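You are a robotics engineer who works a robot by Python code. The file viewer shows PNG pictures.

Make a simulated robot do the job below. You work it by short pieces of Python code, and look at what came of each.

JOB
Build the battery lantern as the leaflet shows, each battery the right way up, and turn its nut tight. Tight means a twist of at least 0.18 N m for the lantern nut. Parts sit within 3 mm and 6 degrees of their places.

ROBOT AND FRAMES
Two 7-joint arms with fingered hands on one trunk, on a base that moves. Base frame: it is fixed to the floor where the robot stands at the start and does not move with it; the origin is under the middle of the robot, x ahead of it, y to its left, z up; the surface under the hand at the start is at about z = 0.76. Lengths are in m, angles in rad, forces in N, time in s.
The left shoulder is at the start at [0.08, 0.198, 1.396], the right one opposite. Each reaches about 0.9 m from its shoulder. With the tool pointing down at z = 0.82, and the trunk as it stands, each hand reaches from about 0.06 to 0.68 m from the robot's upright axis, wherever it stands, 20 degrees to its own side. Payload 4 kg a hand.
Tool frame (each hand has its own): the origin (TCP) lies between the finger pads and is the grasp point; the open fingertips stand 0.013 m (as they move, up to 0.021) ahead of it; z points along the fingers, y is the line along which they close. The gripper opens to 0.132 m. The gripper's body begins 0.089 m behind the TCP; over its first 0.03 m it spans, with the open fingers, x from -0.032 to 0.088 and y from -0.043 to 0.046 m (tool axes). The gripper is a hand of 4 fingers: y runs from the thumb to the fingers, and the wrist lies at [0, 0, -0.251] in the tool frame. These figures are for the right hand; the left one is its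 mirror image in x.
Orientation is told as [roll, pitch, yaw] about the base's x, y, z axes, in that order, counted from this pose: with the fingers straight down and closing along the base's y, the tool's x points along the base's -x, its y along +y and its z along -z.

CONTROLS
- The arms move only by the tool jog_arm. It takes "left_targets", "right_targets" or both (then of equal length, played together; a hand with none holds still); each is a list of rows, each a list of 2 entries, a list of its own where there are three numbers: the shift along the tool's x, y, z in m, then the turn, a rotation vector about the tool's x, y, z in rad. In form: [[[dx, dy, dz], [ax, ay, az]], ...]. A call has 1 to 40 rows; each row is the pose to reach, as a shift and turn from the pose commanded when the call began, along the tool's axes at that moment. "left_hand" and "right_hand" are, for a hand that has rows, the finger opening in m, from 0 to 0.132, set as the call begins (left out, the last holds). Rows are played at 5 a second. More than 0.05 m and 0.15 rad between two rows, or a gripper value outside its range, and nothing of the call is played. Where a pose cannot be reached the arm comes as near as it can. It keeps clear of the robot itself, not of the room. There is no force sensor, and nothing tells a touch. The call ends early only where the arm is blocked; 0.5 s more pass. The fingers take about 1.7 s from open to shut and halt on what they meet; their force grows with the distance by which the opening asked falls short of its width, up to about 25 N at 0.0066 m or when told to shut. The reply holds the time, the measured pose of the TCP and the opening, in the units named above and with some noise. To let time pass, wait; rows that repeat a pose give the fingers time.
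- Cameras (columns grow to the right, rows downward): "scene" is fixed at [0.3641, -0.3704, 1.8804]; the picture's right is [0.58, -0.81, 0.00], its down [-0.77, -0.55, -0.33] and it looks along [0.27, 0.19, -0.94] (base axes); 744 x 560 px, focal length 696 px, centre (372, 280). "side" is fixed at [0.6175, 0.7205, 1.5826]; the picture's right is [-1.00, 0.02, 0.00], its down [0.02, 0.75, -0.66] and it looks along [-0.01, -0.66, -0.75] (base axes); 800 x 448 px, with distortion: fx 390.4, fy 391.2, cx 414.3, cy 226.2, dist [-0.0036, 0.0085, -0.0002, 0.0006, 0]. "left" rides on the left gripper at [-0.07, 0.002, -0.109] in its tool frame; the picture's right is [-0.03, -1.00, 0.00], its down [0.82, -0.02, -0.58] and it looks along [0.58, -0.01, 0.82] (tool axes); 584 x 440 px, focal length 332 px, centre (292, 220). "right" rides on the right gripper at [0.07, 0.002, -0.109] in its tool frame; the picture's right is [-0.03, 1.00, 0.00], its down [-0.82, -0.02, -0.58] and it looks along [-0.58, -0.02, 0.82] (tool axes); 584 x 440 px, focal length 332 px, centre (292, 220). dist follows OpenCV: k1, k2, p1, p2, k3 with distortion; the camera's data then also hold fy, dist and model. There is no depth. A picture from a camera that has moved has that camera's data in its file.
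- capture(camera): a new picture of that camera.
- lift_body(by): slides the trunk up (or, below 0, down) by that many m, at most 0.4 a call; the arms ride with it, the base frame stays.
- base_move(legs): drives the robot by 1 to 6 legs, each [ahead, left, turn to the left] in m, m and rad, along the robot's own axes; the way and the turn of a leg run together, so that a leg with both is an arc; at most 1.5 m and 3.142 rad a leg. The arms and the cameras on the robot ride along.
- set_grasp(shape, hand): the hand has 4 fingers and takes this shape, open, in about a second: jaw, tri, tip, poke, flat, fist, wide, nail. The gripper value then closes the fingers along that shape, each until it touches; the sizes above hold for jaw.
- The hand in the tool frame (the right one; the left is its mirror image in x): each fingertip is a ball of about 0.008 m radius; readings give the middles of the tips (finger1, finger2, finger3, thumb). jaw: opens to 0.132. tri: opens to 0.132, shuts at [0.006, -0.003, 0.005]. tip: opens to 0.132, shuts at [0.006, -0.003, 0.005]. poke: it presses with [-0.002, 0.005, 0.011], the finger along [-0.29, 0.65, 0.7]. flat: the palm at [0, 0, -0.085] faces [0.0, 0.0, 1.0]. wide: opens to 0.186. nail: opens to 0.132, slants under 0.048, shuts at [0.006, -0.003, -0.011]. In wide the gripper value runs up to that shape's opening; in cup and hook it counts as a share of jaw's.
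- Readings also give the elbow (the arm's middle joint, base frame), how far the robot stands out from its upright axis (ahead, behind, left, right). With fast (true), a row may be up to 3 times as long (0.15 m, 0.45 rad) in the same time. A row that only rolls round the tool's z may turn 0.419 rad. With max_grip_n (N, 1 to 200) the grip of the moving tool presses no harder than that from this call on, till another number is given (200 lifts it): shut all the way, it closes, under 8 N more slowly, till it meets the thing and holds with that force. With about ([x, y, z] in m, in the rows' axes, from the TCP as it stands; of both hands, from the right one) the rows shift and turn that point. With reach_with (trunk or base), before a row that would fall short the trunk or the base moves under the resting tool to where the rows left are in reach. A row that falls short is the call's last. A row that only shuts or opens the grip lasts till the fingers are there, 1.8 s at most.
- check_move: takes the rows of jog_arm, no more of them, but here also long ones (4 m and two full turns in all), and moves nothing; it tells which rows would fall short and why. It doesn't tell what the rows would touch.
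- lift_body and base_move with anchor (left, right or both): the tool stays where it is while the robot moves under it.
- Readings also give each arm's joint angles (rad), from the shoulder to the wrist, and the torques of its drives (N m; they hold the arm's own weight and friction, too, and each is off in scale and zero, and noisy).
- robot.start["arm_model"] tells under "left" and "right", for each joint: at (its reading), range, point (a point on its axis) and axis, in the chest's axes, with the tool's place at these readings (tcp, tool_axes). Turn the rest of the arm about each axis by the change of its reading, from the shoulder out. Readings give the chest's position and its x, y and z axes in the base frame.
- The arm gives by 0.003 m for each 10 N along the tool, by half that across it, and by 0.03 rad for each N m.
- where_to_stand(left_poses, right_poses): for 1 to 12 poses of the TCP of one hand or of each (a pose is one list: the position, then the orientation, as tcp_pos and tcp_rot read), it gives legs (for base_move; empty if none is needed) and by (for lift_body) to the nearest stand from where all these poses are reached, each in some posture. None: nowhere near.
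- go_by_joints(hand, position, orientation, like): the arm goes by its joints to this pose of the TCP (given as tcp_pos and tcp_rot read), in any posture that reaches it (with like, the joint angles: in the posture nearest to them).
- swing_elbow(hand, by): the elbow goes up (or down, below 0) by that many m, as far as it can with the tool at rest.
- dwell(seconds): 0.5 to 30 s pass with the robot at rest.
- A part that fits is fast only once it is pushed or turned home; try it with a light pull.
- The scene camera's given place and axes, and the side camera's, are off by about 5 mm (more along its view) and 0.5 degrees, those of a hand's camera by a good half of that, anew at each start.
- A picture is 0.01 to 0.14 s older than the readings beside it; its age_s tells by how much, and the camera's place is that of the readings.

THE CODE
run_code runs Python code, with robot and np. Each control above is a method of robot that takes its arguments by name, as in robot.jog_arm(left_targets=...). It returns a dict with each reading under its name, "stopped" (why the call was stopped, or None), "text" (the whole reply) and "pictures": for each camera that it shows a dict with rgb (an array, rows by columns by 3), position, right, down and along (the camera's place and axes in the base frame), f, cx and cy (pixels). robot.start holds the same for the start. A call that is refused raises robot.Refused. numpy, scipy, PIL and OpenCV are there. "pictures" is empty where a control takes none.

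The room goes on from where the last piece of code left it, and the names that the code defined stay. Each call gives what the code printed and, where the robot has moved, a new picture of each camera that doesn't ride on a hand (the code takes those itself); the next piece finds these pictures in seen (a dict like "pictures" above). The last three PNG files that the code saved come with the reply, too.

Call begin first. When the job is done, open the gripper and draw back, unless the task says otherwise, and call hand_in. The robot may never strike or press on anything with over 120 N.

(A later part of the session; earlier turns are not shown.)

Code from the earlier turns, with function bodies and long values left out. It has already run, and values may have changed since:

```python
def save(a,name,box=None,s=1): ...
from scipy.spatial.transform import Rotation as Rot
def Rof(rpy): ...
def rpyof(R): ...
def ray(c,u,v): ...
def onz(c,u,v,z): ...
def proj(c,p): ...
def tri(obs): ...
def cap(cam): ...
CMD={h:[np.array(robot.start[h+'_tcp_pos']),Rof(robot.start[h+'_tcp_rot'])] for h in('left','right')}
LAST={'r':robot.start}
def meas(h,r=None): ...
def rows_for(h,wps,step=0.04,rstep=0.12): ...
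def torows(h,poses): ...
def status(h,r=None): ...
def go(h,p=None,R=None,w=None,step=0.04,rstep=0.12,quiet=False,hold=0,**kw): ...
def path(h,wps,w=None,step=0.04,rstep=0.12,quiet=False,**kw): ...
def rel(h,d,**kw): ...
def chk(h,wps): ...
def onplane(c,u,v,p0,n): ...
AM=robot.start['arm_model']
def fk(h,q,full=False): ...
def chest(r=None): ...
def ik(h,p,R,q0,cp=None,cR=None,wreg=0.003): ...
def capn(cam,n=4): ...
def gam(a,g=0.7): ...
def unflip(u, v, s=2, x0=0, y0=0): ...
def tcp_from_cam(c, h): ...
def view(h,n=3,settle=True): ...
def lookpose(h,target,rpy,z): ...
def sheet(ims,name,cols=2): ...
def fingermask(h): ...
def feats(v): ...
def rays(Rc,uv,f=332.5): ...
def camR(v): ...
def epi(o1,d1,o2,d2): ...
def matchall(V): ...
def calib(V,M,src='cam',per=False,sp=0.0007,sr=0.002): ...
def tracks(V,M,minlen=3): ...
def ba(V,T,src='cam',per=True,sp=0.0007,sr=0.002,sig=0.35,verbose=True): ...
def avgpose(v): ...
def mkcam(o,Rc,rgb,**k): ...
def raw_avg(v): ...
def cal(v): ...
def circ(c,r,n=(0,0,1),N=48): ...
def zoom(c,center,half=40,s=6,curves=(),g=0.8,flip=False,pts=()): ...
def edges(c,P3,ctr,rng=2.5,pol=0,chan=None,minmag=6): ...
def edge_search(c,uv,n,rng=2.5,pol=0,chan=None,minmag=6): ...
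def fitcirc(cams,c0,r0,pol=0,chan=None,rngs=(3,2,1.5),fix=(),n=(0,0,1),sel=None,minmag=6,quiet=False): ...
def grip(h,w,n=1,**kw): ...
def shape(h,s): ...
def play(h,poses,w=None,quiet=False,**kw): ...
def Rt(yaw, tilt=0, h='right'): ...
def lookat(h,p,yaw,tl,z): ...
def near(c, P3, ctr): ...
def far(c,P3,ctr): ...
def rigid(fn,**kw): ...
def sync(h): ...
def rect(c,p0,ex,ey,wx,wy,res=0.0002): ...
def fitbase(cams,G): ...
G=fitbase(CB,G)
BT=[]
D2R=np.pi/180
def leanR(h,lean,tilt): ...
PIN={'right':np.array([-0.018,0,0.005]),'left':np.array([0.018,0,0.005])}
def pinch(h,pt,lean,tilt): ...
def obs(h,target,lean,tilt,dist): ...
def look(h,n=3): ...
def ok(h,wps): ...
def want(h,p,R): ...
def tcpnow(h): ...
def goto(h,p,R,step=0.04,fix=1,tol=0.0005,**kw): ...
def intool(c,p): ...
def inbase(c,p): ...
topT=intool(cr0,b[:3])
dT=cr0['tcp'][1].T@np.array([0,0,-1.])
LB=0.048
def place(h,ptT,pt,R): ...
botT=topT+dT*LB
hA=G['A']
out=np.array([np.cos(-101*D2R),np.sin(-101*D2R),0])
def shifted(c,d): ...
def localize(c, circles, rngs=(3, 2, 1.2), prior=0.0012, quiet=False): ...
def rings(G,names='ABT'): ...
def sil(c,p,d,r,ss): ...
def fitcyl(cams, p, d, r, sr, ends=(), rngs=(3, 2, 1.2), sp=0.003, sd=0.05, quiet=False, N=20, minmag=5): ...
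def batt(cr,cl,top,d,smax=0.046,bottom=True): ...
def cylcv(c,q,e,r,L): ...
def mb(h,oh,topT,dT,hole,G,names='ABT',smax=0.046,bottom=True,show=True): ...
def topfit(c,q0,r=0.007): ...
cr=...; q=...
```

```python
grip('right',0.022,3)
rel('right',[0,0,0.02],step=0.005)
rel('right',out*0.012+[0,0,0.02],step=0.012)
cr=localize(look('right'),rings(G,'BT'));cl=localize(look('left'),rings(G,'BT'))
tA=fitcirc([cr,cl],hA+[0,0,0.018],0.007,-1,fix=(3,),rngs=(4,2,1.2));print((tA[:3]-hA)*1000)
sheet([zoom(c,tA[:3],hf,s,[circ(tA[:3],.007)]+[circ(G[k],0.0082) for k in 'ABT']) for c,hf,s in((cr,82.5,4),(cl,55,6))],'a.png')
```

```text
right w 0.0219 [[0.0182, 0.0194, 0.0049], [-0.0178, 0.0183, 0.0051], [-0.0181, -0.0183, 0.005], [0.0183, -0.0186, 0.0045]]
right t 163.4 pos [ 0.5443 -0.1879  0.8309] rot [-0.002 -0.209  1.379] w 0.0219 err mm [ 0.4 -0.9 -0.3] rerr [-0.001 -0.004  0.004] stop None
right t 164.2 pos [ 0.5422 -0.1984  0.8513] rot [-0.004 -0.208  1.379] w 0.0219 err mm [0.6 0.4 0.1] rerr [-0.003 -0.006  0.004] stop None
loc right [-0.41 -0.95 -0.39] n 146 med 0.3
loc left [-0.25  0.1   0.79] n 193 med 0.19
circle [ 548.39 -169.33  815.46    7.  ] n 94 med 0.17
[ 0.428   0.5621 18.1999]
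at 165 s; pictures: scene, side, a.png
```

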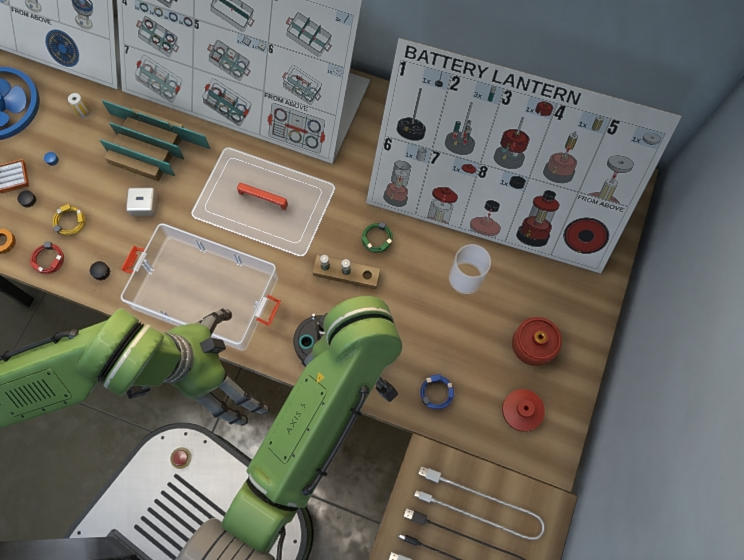

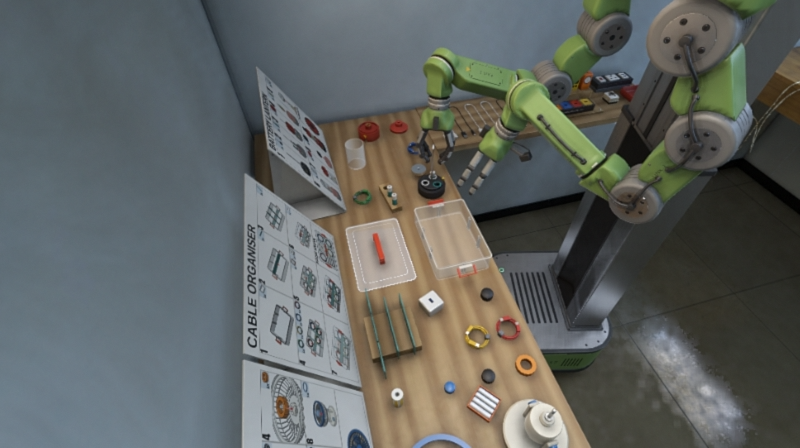

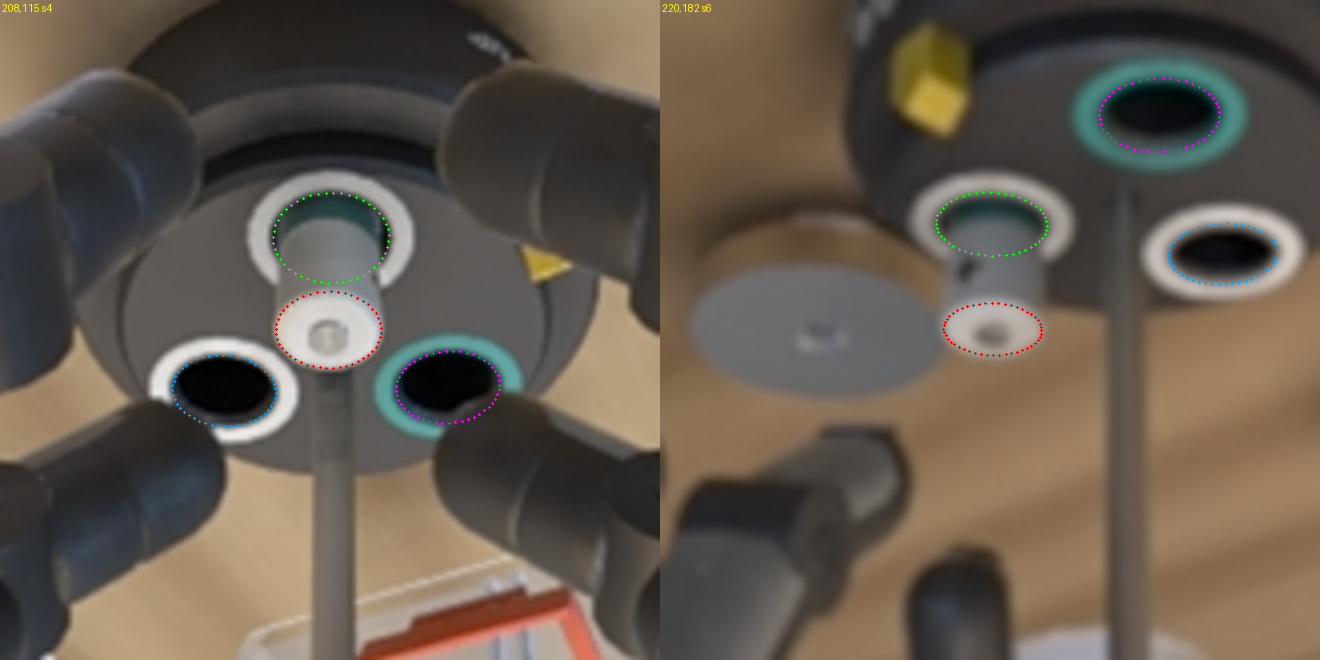

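```python
outA=out.copy()
pk=pinch('right',np.r_[BT[1][:2],0.8045],-75,12)
ws=[(CMD['right'][0]+outA*0.05+[0,0,0.02],None),([0.62,-0.235,0.87],pk[1]),(pk[0]+[0,0,0.05],pk[1])]
ws[0]=(ws[0][0],CMD['right'][1])
RB=leanR('right',12,12);hB=G['B'];outB=np.array([np.cos(12*D2R),np.sin(12*D2R),0])
wb=[place('right',botT,[0.66,-0.125,0.83],RB),place('right',botT,hB+[0,0,0.03],RB),place('right',botT,hB-[0,0,0.03],RB)]
print(ok('right',ws+[pk,(pk[0]+[0,0,0.07],pk[1])]))
path('right',ws,w=0.03)
print(ok('right',[pk,(pk[0]+[0,0,0.07],pk[1])]+wb))
def pickbatt(h,b0,lean,tilt=12,depth=0.007,oh=None):
    pk=pinch(h,np.r_[b0[:2],b0[2]-depth],lean,tilt)
    goto(h,pk[0]+[0,0,0.02],pk[1],step=0.012,fix=1)
    c=look(h);b=fitcirc([c],b0[:3],0.007,-1,fix=(2,3),rngs=(4,2,1.5));print('seen-model',(b[:3]-b0[:3])*1000)
    goto(h,*pk,step=0.007,fix=1)
    c=look(h);b=fitcirc([c],b0[:3],0.007,-1,fix=(2,3),rngs=(4,2,1.5));g=intool(c,b[:3]-[0,0,depth]);print('grasp point in tool',g)
    if np.linalg.norm((g-PIN[h])[:2])>0.0015: raise RuntimeError('off centre')
    grip(h,0.018,2,max_grip_n=15);grip(h,0.009,3)
    c=look(h);b=fitcirc([c],b0[:3],0.007,-1,fix=(2,3),rngs=(4,2,1.5))
    topT=intool(c,b[:3]);dT=c['tcp'][1].T@np.array([0,0,-1.])
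    rel(h,[0,0,0.024],step=0.004,quiet=True);rel(h,[0,0,0.046],step=0.012)
    c=look(h);top=inbase(c,topT);d=c['tcp'][1]@dT
    save(zoom(c,(292,200),110,3,[circ(top,.007,d),circ(top+d*LB,.007,d)]),'a.png')
    return topT,dT
topT,dT=pickbatt('right',BT[1],-75)
```

```text
True
right t 167.7 pos [ 0.6797 -0.1295  0.8558] rot [ 0.001 -0.204  1.835] w 0.0298 err mm [-1.2  0.2  0.2] rerr [-0.006 -0.     0.003] stop None
True
right err mm [ 0.4 -2.1 -0.3] mrad [2.7 1.7 4.4]
right err mm [ 1.1  1.8 -0.8] mrad [3.1 1.1 5.2]
circle [ 675.39 -112.14  811.54    7.  ] n 46 med 0.17
seen-model [-0.6505 -0.4704  0.    ]
right err mm [-1.   0.7 -0.8] mrad [3.9 0.7 5.3]
right err mm [-0.2  0.5 -0.1] mrad [-3.7 -4.6 -2.9]
circle [ 676.32 -110.65  811.54    7.  ] n 48 med 0.17
grasp point in tool [-0.0194 -0.0006  0.0055]
Traceback (most recent call last):
  File "code46", line 25, in <module>
    topT,dT=pickbatt('right',BT[1],-75)
            ~~~~~~~~^^^^^^^^^^^^^^^^^^^
  File "code46", line 17, in pickbatt
    if np.linalg.norm((g-PIN[h])[:2])>0.0015: raise RuntimeError('off centre')
                                              ^^^^^^^^^^^^^^^^^^^^^^^^^^^^^^^^
RuntimeError: off centre
at 174 s; pictures: scene, side
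```

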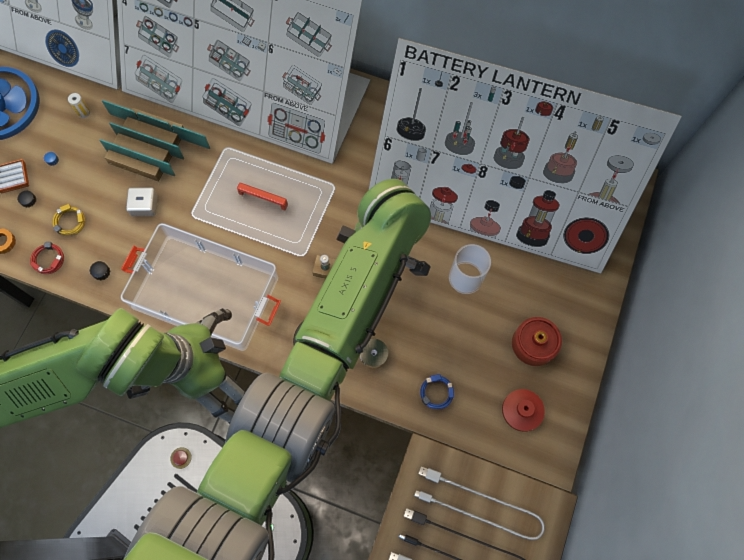

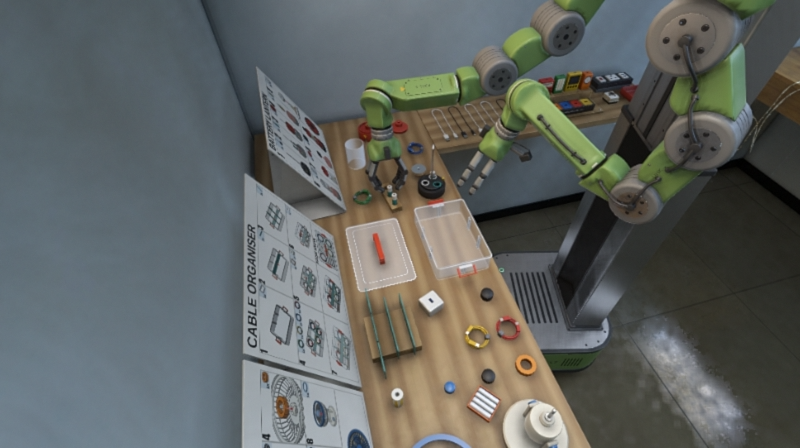

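```python
def finishpick(h,b0,depth=0.007):
    for i in range(3):
        c=look(h);b=fitcirc([c],b0[:3],0.007,-1,fix=(2,3),rngs=(4,2,1.5),quiet=True);g=intool(c,b[:3]-[0,0,depth]);print('grasp point in tool',g,proj(c,b[:3]))
        if np.linalg.norm((g-PIN[h])[:2])<0.0009 or i==2: break
        dv=c['tcp'][1]@(g-PIN[h]);dv[2]=0;rel(h,dv*0.75,quiet=True)
    if np.linalg.norm((g-PIN[h])[:2])>0.0016: raise RuntimeError('off centre')
    grip(h,0.018,2,max_grip_n=15);grip(h,0.009,3)
    c=look(h);b=fitcirc([c],b0[:3],0.007,-1,fix=(2,3),rngs=(4,2,1.5))
    topT=intool(c,b[:3]);dT=c['tcp'][1].T@np.array([0,0,-1.])
    rel(h,[0,0,0.024],step=0.004,quiet=True);rel(h,[0,0,0.046],step=0.012)
    c=look(h);top=inbase(c,topT);d=c['tcp'][1]@dT
    save(zoom(c,(292,200),110,3,[circ(top,.007,d),circ(top+d*LB,.007,d)]),'a.png')
    return topT,dT
topT,dT=finishpick('right',BT[1]);print(topT,dT)
```

```text
grasp point in tool [-0.0195 -0.0006  0.0055] [289.7604 247.326 ]
grasp point in tool [-0.0184  0.      0.0053] [291.1655 245.7563]
right w 0.0182 [[0.0174, 0.0175, 0.0052], [-0.0179, 0.0172, 0.0042], [-0.0174, -0.0163, 0.0057], [0.018, -0.0173, 0.0052]]
right w 0.0089 [[0.0183, 0.0113, 0.0043], [-0.0182, 0.0139, 0.006], [-0.0183, -0.0138, 0.0065], [0.0183, -0.0116, 0.0049]]
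circle [ 675.48 -109.18  811.54    7.  ] n 46 med 0.32
right t 181.2 pos [ 0.6801 -0.1286  0.8746] rot [ 0.001 -0.212  1.835] w 0.0091 err mm [ 0.1  0.7 -0.5] rerr [-0.002 -0.002  0.002] stop None
[-0.0203  0.0001 -0.0011] [ 0.2129 -0.0046  0.9771]
at 182 s; pictures: scene, side, a.png
```

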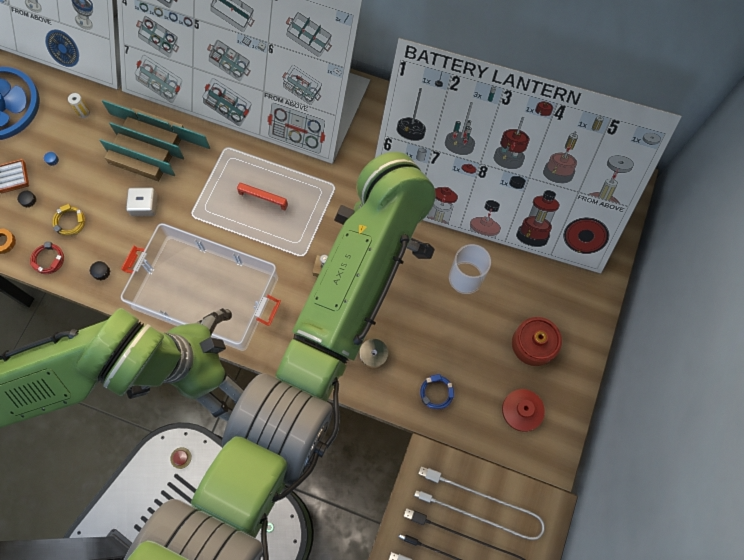

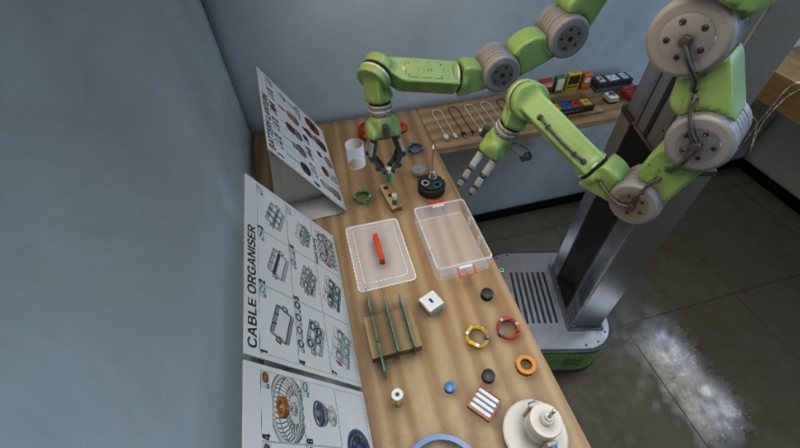

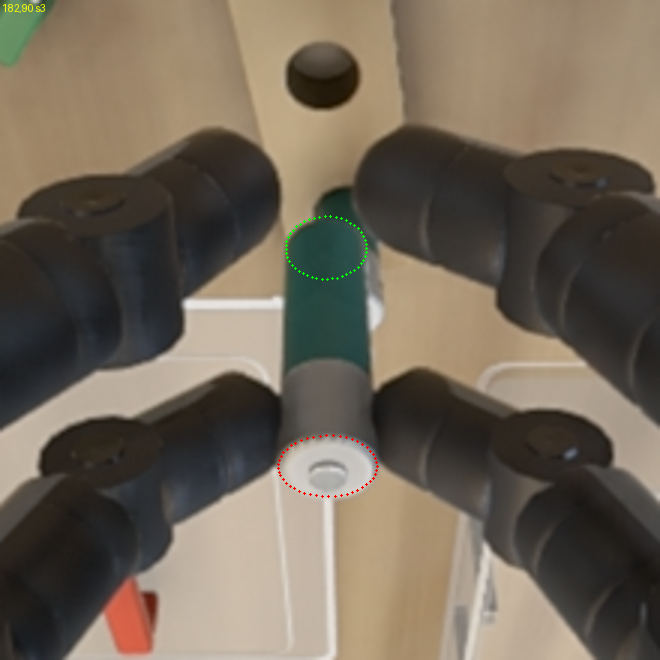

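```python
botT=topT+dT*LB
RB=leanR('right',16,12);outB=np.array([np.cos(16*D2R),np.sin(16*D2R),0])
wb=[place('right',botT,[0.66,-0.122,0.833],RB),place('right',botT,hB+outB*0.04+[0,0,0.028],RB)]
r=ok('right',wb+[place('right',botT,hB+[0,0,0.02],RB),place('right',botT,hB-[0,0,0.03],RB)]);print(r)
if r is True:
    path('right',[want('right',*w) for w in wb],step=0.025);print(LAST['r']['right_elbow'],LAST['r']['right_joint angles'])
    go('right',*want('right',*place('right',botT,hB+[0,0,0.02],RB)),step=0.012)
    goto('right',*place('right',botT,hB+[0,0,0.006],RB),step=0.007,fix=0)
    q,e,cr,cl=mb('right','left',topT,dT,hB,G)
```

```text
True
right t 185.7 pos [ 0.6282 -0.126   0.8676] rot [-0.003 -0.206 -2.856] w 0.0085 err mm [0.8 1.7 0.3] rerr [-0.001 -0.006  0.005] stop None
[0.3856, -0.2106, 1.142] [-0.318, 0.298, 0.833, 0.468, 2.33, 2.267, -2.356]
right t 187.1 pos [ 0.5893 -0.1394  0.8599] rot [-0.003 -0.208 -2.856] w 0.0084 err mm [ 0.4 -0.7  0.6] rerr [-0.001 -0.004  0.005] stop None
right err mm [0.7 0.5 0.8] mrad [-2.3 -0.8 -5.1]
loc right [ 0.41 -1.19  0.25] n 151 med 0.34
loc left [-0.19  0.01  0.73] n 233 med 0.18
cyl [ 572.76 -144.19  852.91] [-0.012  0.    -1.   ] n 108 med 0.25
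axis at mouth-hole [ 0.8  -1.09  0.  ] top-hole [ 1.45 -1.11 55.63] top in tool [-18.5  -0.3  -3.6] torq [1.52, 9.82, 9.83, 8.89, -0.09, 0.2, -0.08]
at 190 s; pictures: scene, side, a.png
```

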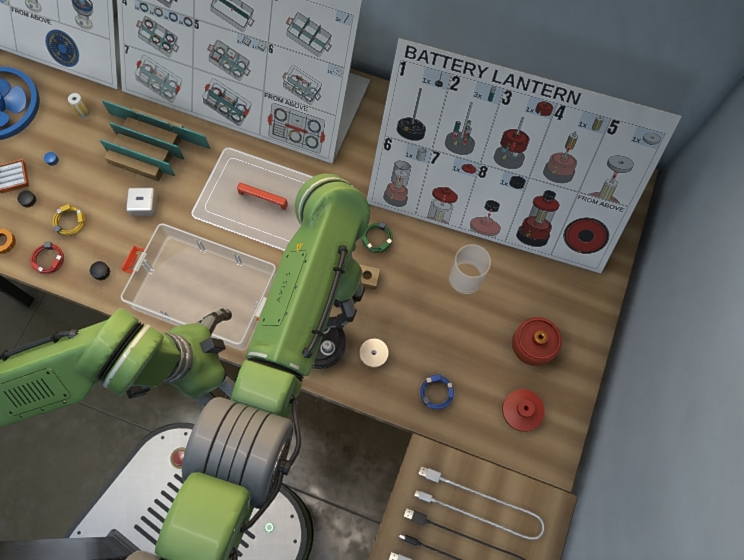

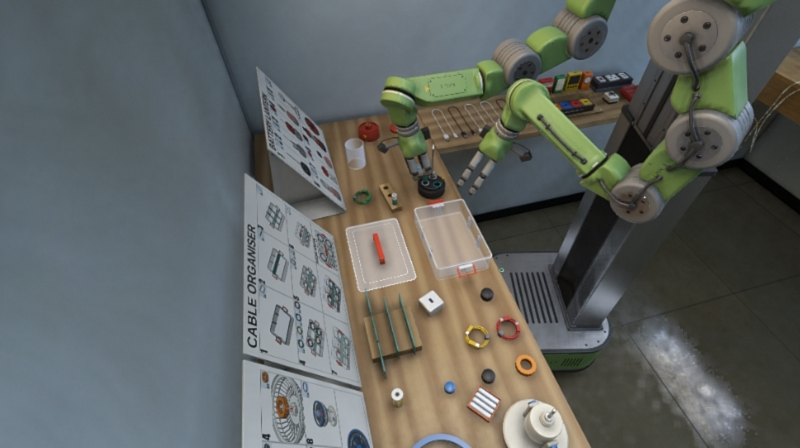

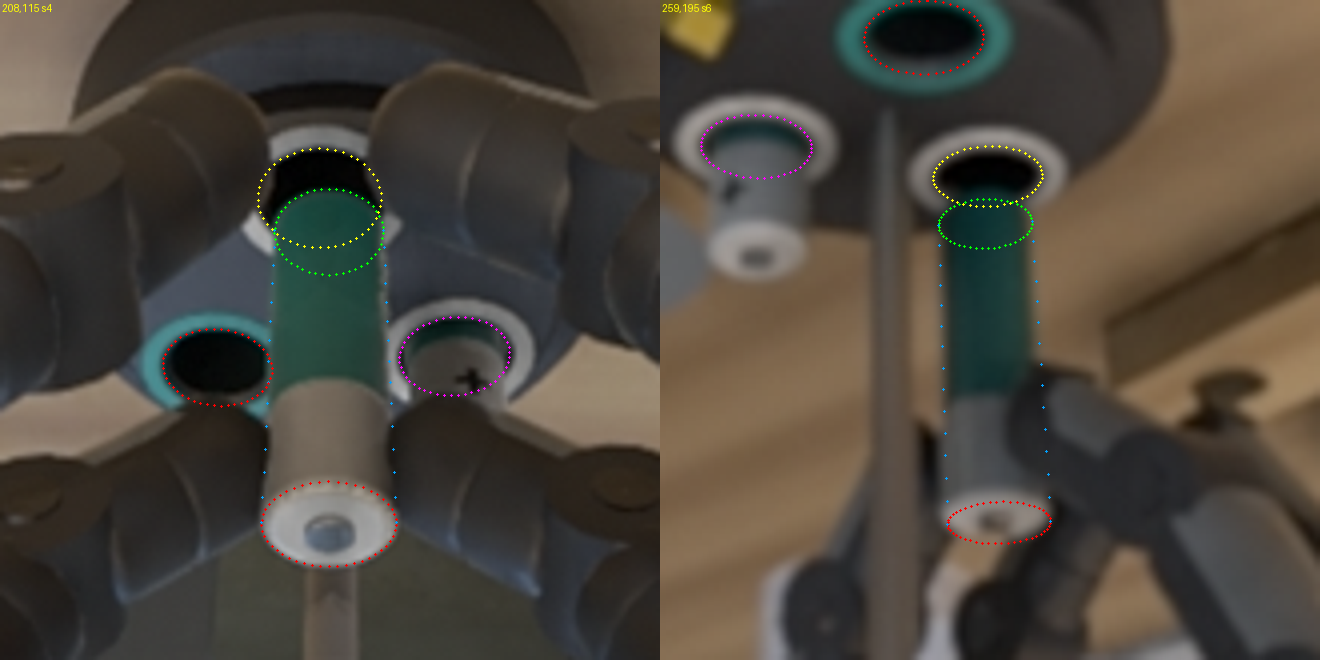

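```python
def batt(cr,cl,top,d,smax=0.046,bottom=True):
    ends=[(0,0,0.007,'all',0),(1,0,0.007,'all',0)]+([(0,LB,0.007,'near',0),(1,LB,0.007,'near',0)] if bottom else [])
    q,e=fitcyl([cr,cl],top,d,0.007,[(0.018,smax),(0.022,smax)],ends);return q,e
q,e=batt(cr,cl,inbase(cr,topT),cr['tcp'][1]@dT);o=q+e*0.04-hB;print(o*1000)
rel('right',[-o[0],-o[1],-0.003],step=0.003)
q,e,cr,cl=mb('right','left',topT,dT,hB,G)
```

```text
cyl [ 571.71 -144.47  852.05] [-0.003  0.004 -1.   ] n 157 med 0.33
[ 0.2925 -1.2258 14.7745]
right t 190.3 pos [ 0.5882 -0.1389  0.8413] rot [-0.003 -0.208 -2.856] w 0.0085 err mm [-0.4 -1.4 -1. ] rerr [-0.001 -0.004  0.005] stop None
loc right [ 0.21 -0.07  1.23] n 151 med 0.36
loc left [-0.09 -0.03  0.65] n 228 med 0.18
cyl [ 570.43 -144.07  848.94] [ 0.     0.007 -1.   ] n 157 med 0.33
axis at mouth-hole [-0.87 -0.64  0.  ] top-hole [-0.89 -0.99 51.67] top in tool [-19.9   0.2  -2.1] torq [1.44, 10.16, 9.88, 9.47, -0.03, 0.24, -0.01]
at 191 s; pictures: scene, side, a.png
```

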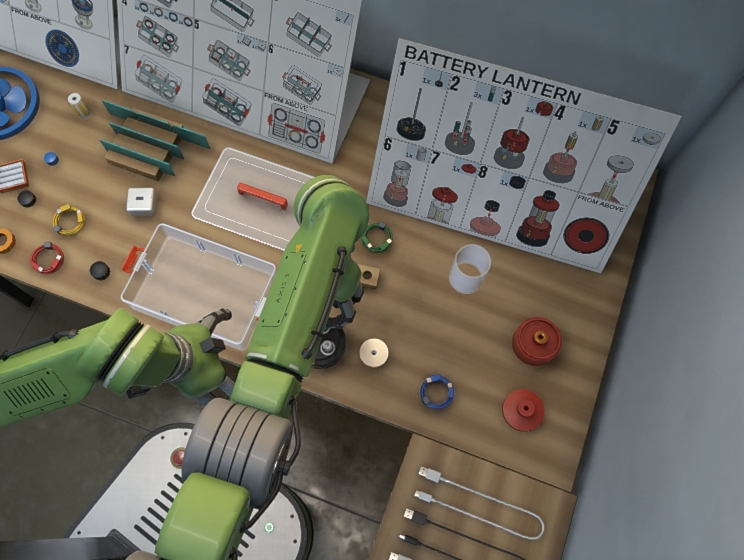

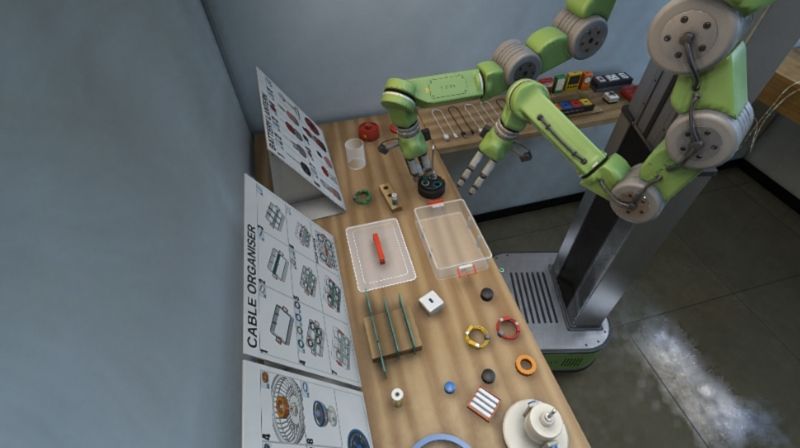

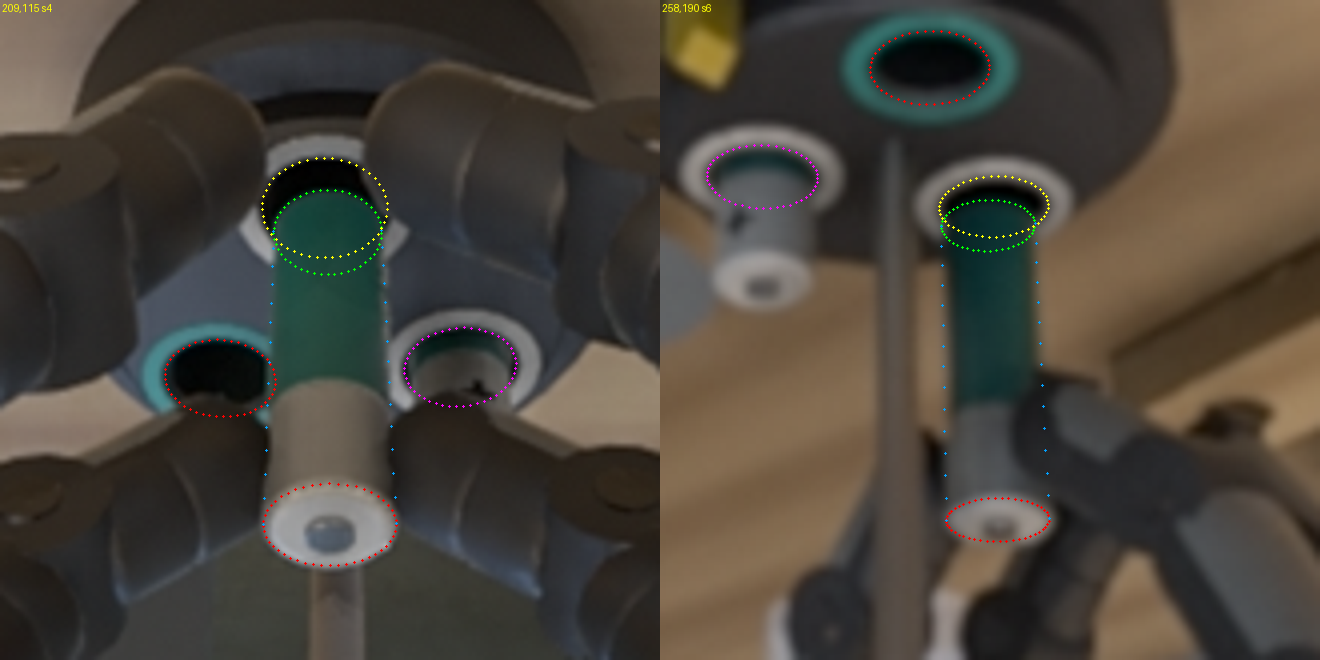

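```python
def align_batt(h,oh,hole,tol=0.0006,n=4):
    global q,e,cr,cl
    for i in range(n):
        o=q+e*0.044-hole
        if np.linalg.norm(o[:2])<tol: return True
        rel(h,[-0.75*o[0],-0.75*o[1],0],quiet=True)
        q,e,cr,cl=mb(h,oh,topT,dT,hole,G)
    return np.linalg.norm((q+e*0.044-hole)[:2])<0.0008
if align_batt('right','left',hB):
    rel('right',[0,0,-0.010],step=0.002)
    q,e,cr,cl=mb('right','left',topT,dT,hB,G,smax=0.038,bottom=False);print(proj(cr,q))
    if proj(cr,q)[1]<248.5:
        o=q-hB;rel('right',[-0.5*o[0],-0.5*o[1],-0.016],step=0.002)
        q,e,cr,cl=mb('right','left',topT,dT,hB,G,smax=0.024,bottom=False);print(proj(cr,q))
```

```text
loc right [ 0.44 -0.11  0.37] n 144 med 0.37
loc left [ 0.02 -0.13  0.5 ] n 229 med 0.16
cyl [ 571.05 -143.55  848.8 ] [ 0.001  0.011 -1.   ] n 148 med 0.28
axis at mouth-hole [-0.21  0.1   0.  ] top-hole [-0.26 -0.47 51.52] top in tool [-19.9  -0.3  -1.8] torq [1.54, 9.97, 10.24, 8.97, -0.08, 0.23, -0.1]
right t 194.5 pos [ 0.5904 -0.137   0.8317] rot [-0.003 -0.21  -2.856] w 0.0093 err mm [ 1.1 -0.  -0.6] rerr [-0.002 -0.003  0.005] stop None
loc right [ 0.81 -0.32  1.12] n 103 med 0.24
loc left [ 0.18 -0.22  0.4 ] n 227 med 0.15
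cyl [ 570.85 -142.32  837.94] [-0.036 -0.009 -0.999] n 128 med 0.18
axis at mouth-hole [-1.94  0.4   0.  ] top-hole [-0.46  0.76 40.66] top in tool [-20.8  -0.   -0.9] torq [1.57, 9.73, 9.59, 9.2, -0.11, 0.23, -0.03]
[291.0149 246.4101]
right t 197.7 pos [ 0.5901 -0.1367  0.8164] rot [-0.003 -0.21  -2.856] w 0.0083 err mm [0.6 0.7 0.1] rerr [-0.002 -0.003  0.005] stop None
loc right [-1.26 -1.3  -1.3 ] n 82 med 0.27
loc left [ 0.12 -0.18  0.45] n 222 med 0.17
cyl [ 569.68 -142.76  820.98] [-0.038 -0.024 -0.999] n 95 med 0.13
axis at mouth-hole [-2.52 -0.24  0.  ] top-hole [-1.63  0.32 23.7 ] top in tool [-19.9  -0.6  -1.6] torq [1.41, 10.01, 9.41, 8.78, -0.12, 0.26, -0.07]
[289.6164 245.9218]
at 199 s; pictures: scene, side, a.png
```

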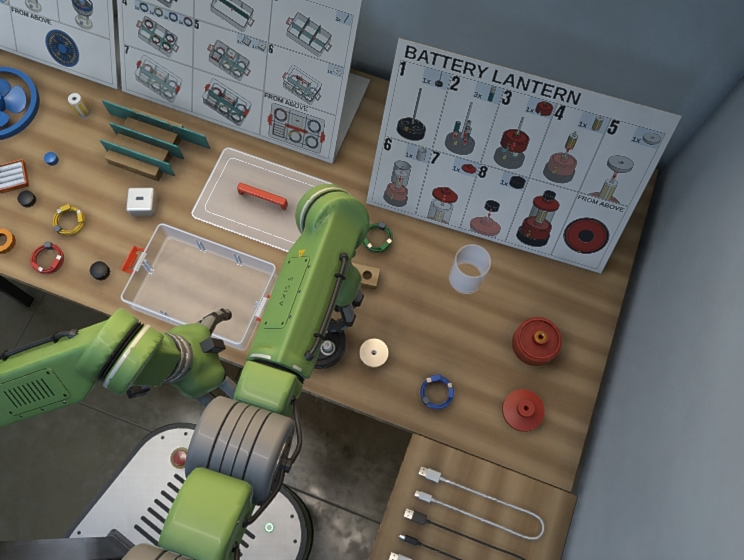

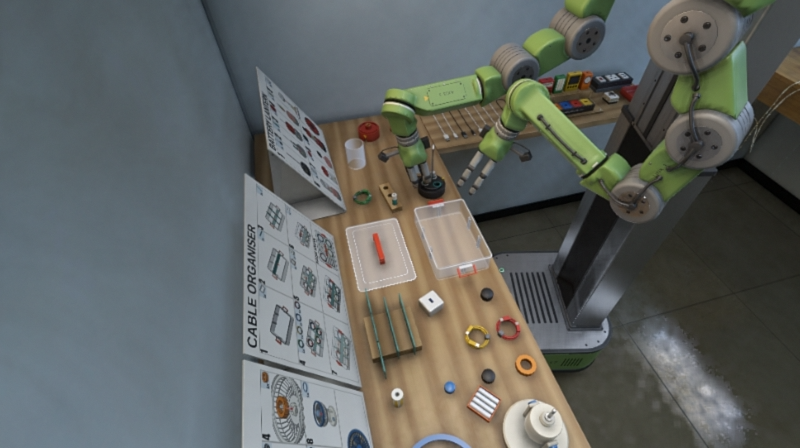

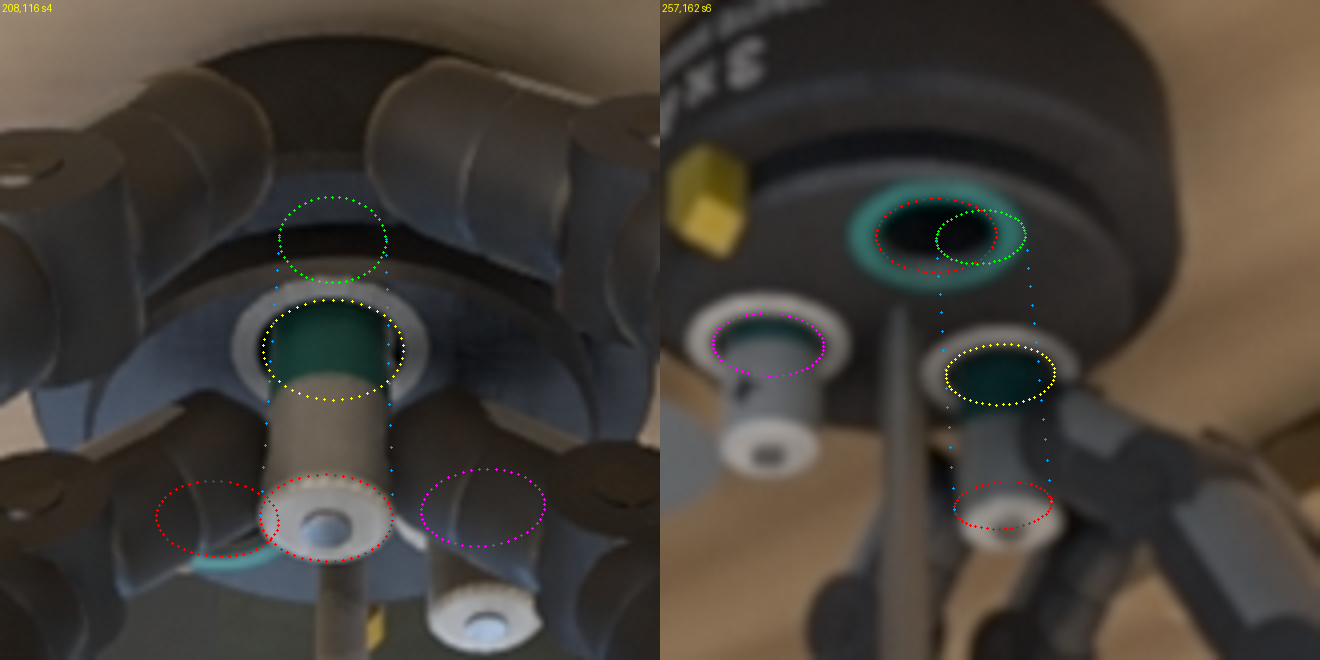

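```python
rel('right',[0,0,-0.0055],step=0.0011)
grip('right',0.022,3)
rel('right',[0,0,0.02],step=0.005)
rel('right',outB*0.012+[0,0,0.02],step=0.012)
cr=localize(look('right'),rings(G));cl=localize(look('left'),rings(G))
tB=fitcirc([cr,cl],hB+[0,0,0.018],0.007,-1,fix=(3,),rngs=(4,2,1.2));print((tB[:3]-hB)*1000)
sheet([zoom(c,tB[:3],hf,s,[circ(tB[:3],.007)]+[circ(G[k],0.0082) for k in 'ABT']) for c,hf,s in((cr,82.5,4),(cl,55,6))],'a.png')
```

```text
right t 200.1 pos [ 0.5895 -0.1382  0.811 ] rot [-0.003 -0.208 -2.856] w 0.0087 err mm [-0.  -0.8  0.2] rerr [-0.001 -0.004  0.005] stop None
right w 0.0219 [[0.0179, 0.0185, 0.0048], [-0.0184, 0.0184, 0.0042], [-0.0176, -0.0179, 0.0049], [0.0186, -0.019, 0.0052]]
right t 202.7 pos [ 0.5913 -0.1373  0.8309] rot [-0.003 -0.208 -2.856] w 0.0219 err mm [1.8 0.1 0.1] rerr [-0.001 -0.004  0.005] stop None
right t 203.6 pos [ 0.6019 -0.1339  0.8503] rot [-0.003 -0.208 -2.856] w 0.0219 err mm [ 0.8  0.1 -0.5] rerr [-0.001 -0.004  0.005] stop None
loc right [ 0.43 -0.35  0.74] n 196 med 0.3
loc left [ 0.03 -0.14  0.53] n 233 med 0.16
circle [ 570.7  -142.85  815.46    7.  ] n 91 med 0.23
[-0.6104  0.2325 18.1844]
at 205 s; pictures: scene, side, a.png
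```

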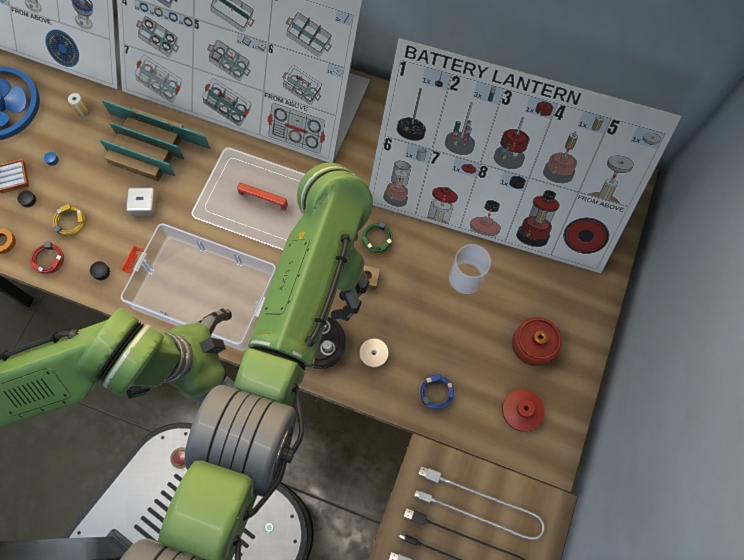

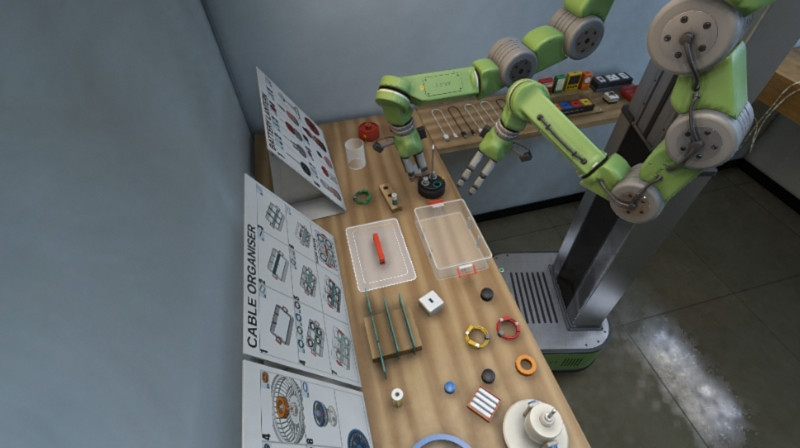

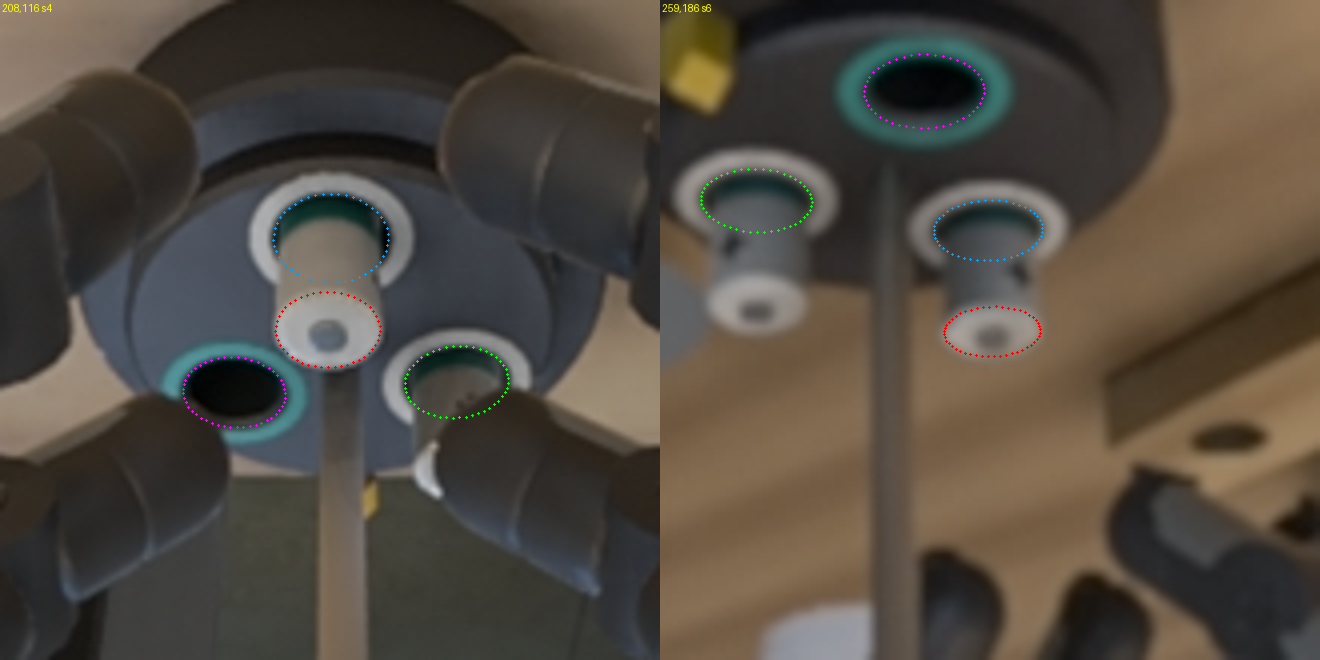

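```python
go('right',CMD['right'][0]+outB*0.06+[0,0,0.03],quiet=True)
def axisR(h,u,roll,theta):
    # tool pose whose held battery (theta toward the camera side) points along u; roll 0: camera on top
    u=np.array(u,float);u/=np.linalg.norm(u);up=np.array([0,0,1.])-u*u[2];up/=np.linalg.norm(up)
    up=Rot.from_rotvec(u*roll*D2R).apply(up);t=theta*D2R
    z=u*np.cos(t)-up*np.sin(t);cam=u*np.sin(t)+up*np.cos(t);x=cam if h=='right' else -cam
    return np.array([x,np.cross(z,x),z]).T
def sols(h,p,R,n=12,cp=None):
    rg=np.array(AM[h]['range']);rs=np.random.RandomState(0);o=[]
    for i in range(n):
        q0=np.array([0,0.3,0.6,1.2,rs.uniform(-2.5,2.5),rs.choice([-2,2]),rs.uniform(-2,2)])
        q,err=ik(h,p,R,q0,cp=cp,wreg=0.0005)
        if err<0.001 and not any(np.sign(q[5])==np.sign(s[5]) for s in o): o.append(q)
    return o
for h,u in(('right',[0,1,0]),('left',[0,-1,0])):
    for roll in(0,90,-90):
        R=axisR(h,u,roll,12);p=np.array([0.52,-0.08,1.02])-np.array(u)*0.017-R@PIN[h]
        print(h,roll,[s.round(2) for s in sols(h,p,R)])
print(LAST['r']['left_joint angles'],LAST['r']['right_joint angles'])
```

```text
right 0 [array([ 0.2 , -0.31,  0.69,  1.47, -2.55,  2.28,  2.56]), array([ 0.2 , -0.51,  1.11,  1.14,  2.2 , -2.25,  0.93])]
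right 90 [array([ 0.16,  0.17,  0.11,  1.38, -2.53,  2.52, -2.47]), array([ 0.16, -0.07,  0.67,  0.97,  2.58, -2.53,  2.58])]
right -90 [array([ 0.24, -0.42,  0.45,  1.65, -2.21,  1.96,  1.04]), array([ 0.24, -0.45,  0.5 ,  1.62,  2.22, -1.96, -0.83])]
left 0 [array([ 0.19, -0.31,  0.7 ,  1.47, -2.55,  2.27,  2.57]), array([ 0.19, -0.51,  1.11,  1.14,  2.19, -2.24,  0.93])]
left 90 [array([ 0.24, -0.42,  0.45,  1.66, -2.2 ,  1.95,  1.05]), array([ 0.24, -0.45,  0.5 ,  1.62,  2.21, -1.95, -0.83])]
left -90 [array([ 0.16,  0.17,  0.12,  1.38, -2.53,  2.51, -2.46]), array([ 0.16, -0.07,  0.67,  0.97,  2.57, -2.52,  2.57])]
[-0.761, -0.541, 0.546, 1.995, 2.374, 2.04, 1.101] [-0.318, 0.511, 0.674, 0.38, 2.36, 2.22, -2.327]
at 206 s; pictures: scene, side
```

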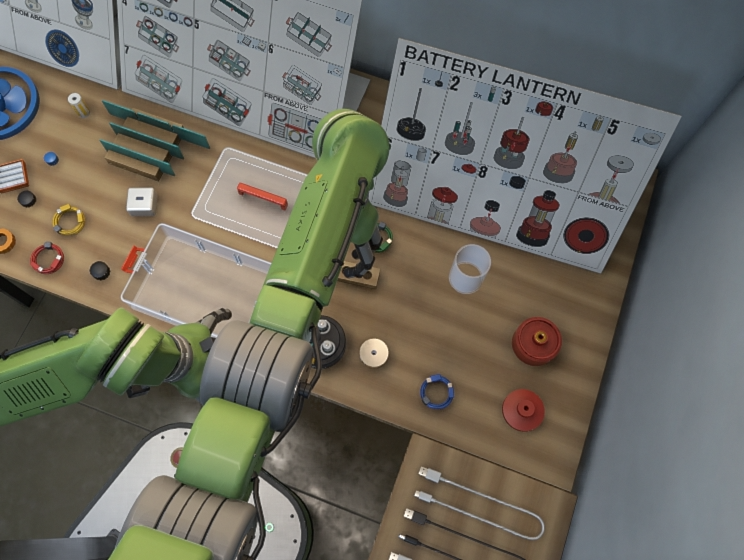

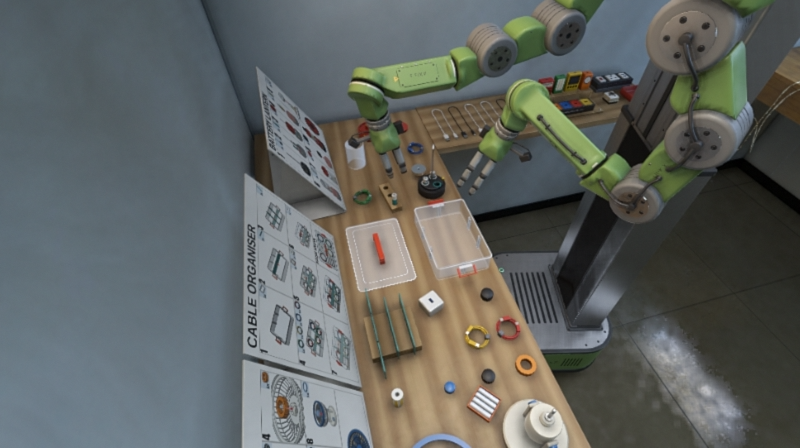

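```python
OFF={h:[np.zeros(3),np.eye(3)] for h in CMD}
wl=[([0.47,0.0,0.90],leanR('left',160,20)),([0.55,0.15,0.95],leanR('left',180,25)),([0.58,0.18,1.04],leanR('left',180,35))]
wr=[([0.67,-0.14,0.93],leanR('right',-20,5)),([0.66,-0.27,0.94],leanR('right',-100,0)),([0.62,-0.33,0.97],leanR('right',180,15)),([0.58,-0.34,1.04],leanR('right',180,35))]
a,b=ok('left',wl),ok('right',wr[:2]);print(a,b)
if a is True and b is True:
    path('left',wl);path('right',wr[:2]);print(ok('right',wr[2:]));path('right',wr[2:])
    for h in CMD: print(h,LAST['r'][h+'_joint angles'],[s.round(2) for s in sols(h,*CMD[h])])
```

```text
True True
left t 208.8 pos [0.5818 0.1817 1.0376] rot [-0.004  0.609  3.138] w 0.1319 err mm [ 1.8  1.7 -2.4] rerr [ 0.003  0.002 -0.001] stop None
right t 213.0 pos [ 0.6606 -0.2698  0.9402] rot [-0.004  0.002  1.399] w 0.0219 err mm [0.6 0.2 0.2] rerr [-0.003 -0.004  0.003] stop None
True
right t 217.0 pos [ 0.5794 -0.3399  1.0398] rot [ 0.004 -0.611 -0.002] w 0.0219 err mm [-0.6  0.1 -0.2] rerr [ 0.003 -0.     0.   ] stop None
left [0.239, -0.407, 0.798, 2.002, 2.47, 2.253, 0.592] [array([ 0.23, -0.25,  0.57,  2.14,  2.39,  2.37,  0.53]), array([ 0.23, -0.4 ,  0.79,  2.01,  0.95, -2.26, -0.92])]
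right [0.248, -0.29, 0.618, 2.128, 2.416, 2.354, 0.532] [array([ 0.24, -0.25,  0.56,  2.14,  2.4 ,  2.37,  0.52]), array([ 0.24, -0.4 ,  0.79,  2.01,  0.96, -2.26, -0.93])]
at 217 s; pictures: scene, side
```

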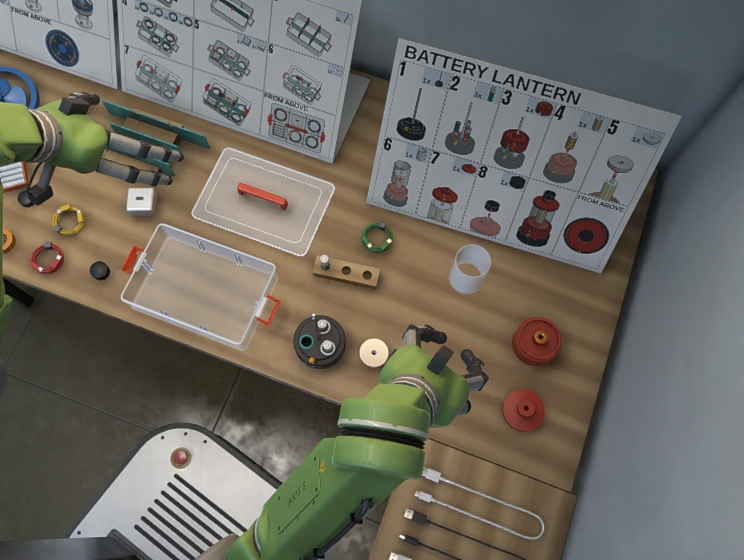

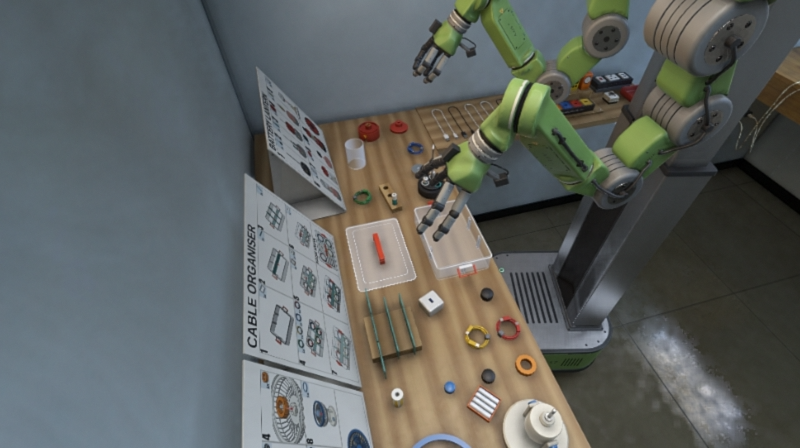

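```python
def simj(h,q0,q1,n=9):
    cp,cR=chest();return np.array([cp+cR@fk(h,np.array(q0)*(1-t)+np.array(q1)*t)[0] for t in np.linspace(0,1,n)])
q1=[0.24,-0.35,0.7,2.07,0.93,-2.3,-0.9]
print(simj('right',LAST['r']['right_joint angles'],q1))
def byj(h,p,R,like):
    r=robot.go_by_joints(hand=h,position=[float(x) for x in p],orientation=[float(x) for x in rpyof(R)],like=[float(x) for x in like]);LAST['r']=r
    CMD[h]=[np.array(p,float),R.copy()];status(h);print(r[h+'_joint angles'])
try: byj('right',*CMD['right'],q1)
except robot.Refused as ex_: print('refused',ex_)
```

```text
[[ 0.5765 -0.3392  1.0422]
 [ 0.6005 -0.4738  1.1178]
 [ 0.5921 -0.5331  1.251 ]
 [ 0.5802 -0.4937  1.3781]
 [ 0.5888 -0.3841  1.4372]
 [ 0.6193 -0.269   1.3983]
 [ 0.6476 -0.2131  1.2788]
 [ 0.6397 -0.2468  1.1355]
 [ 0.5748 -0.3508  1.0373]]
right t 222.8 pos [ 0.5791 -0.3421  1.0391] rot [ 0.002 -0.61   0.   ] w 0.0219 err mm [-0.9 -2.1 -0.9] rerr [0.002 0.001 0.001] stop None
[0.248, -0.363, 0.705, 2.059, 0.965, -2.265, -0.922]
at 223 s; pictures: scene, side
```

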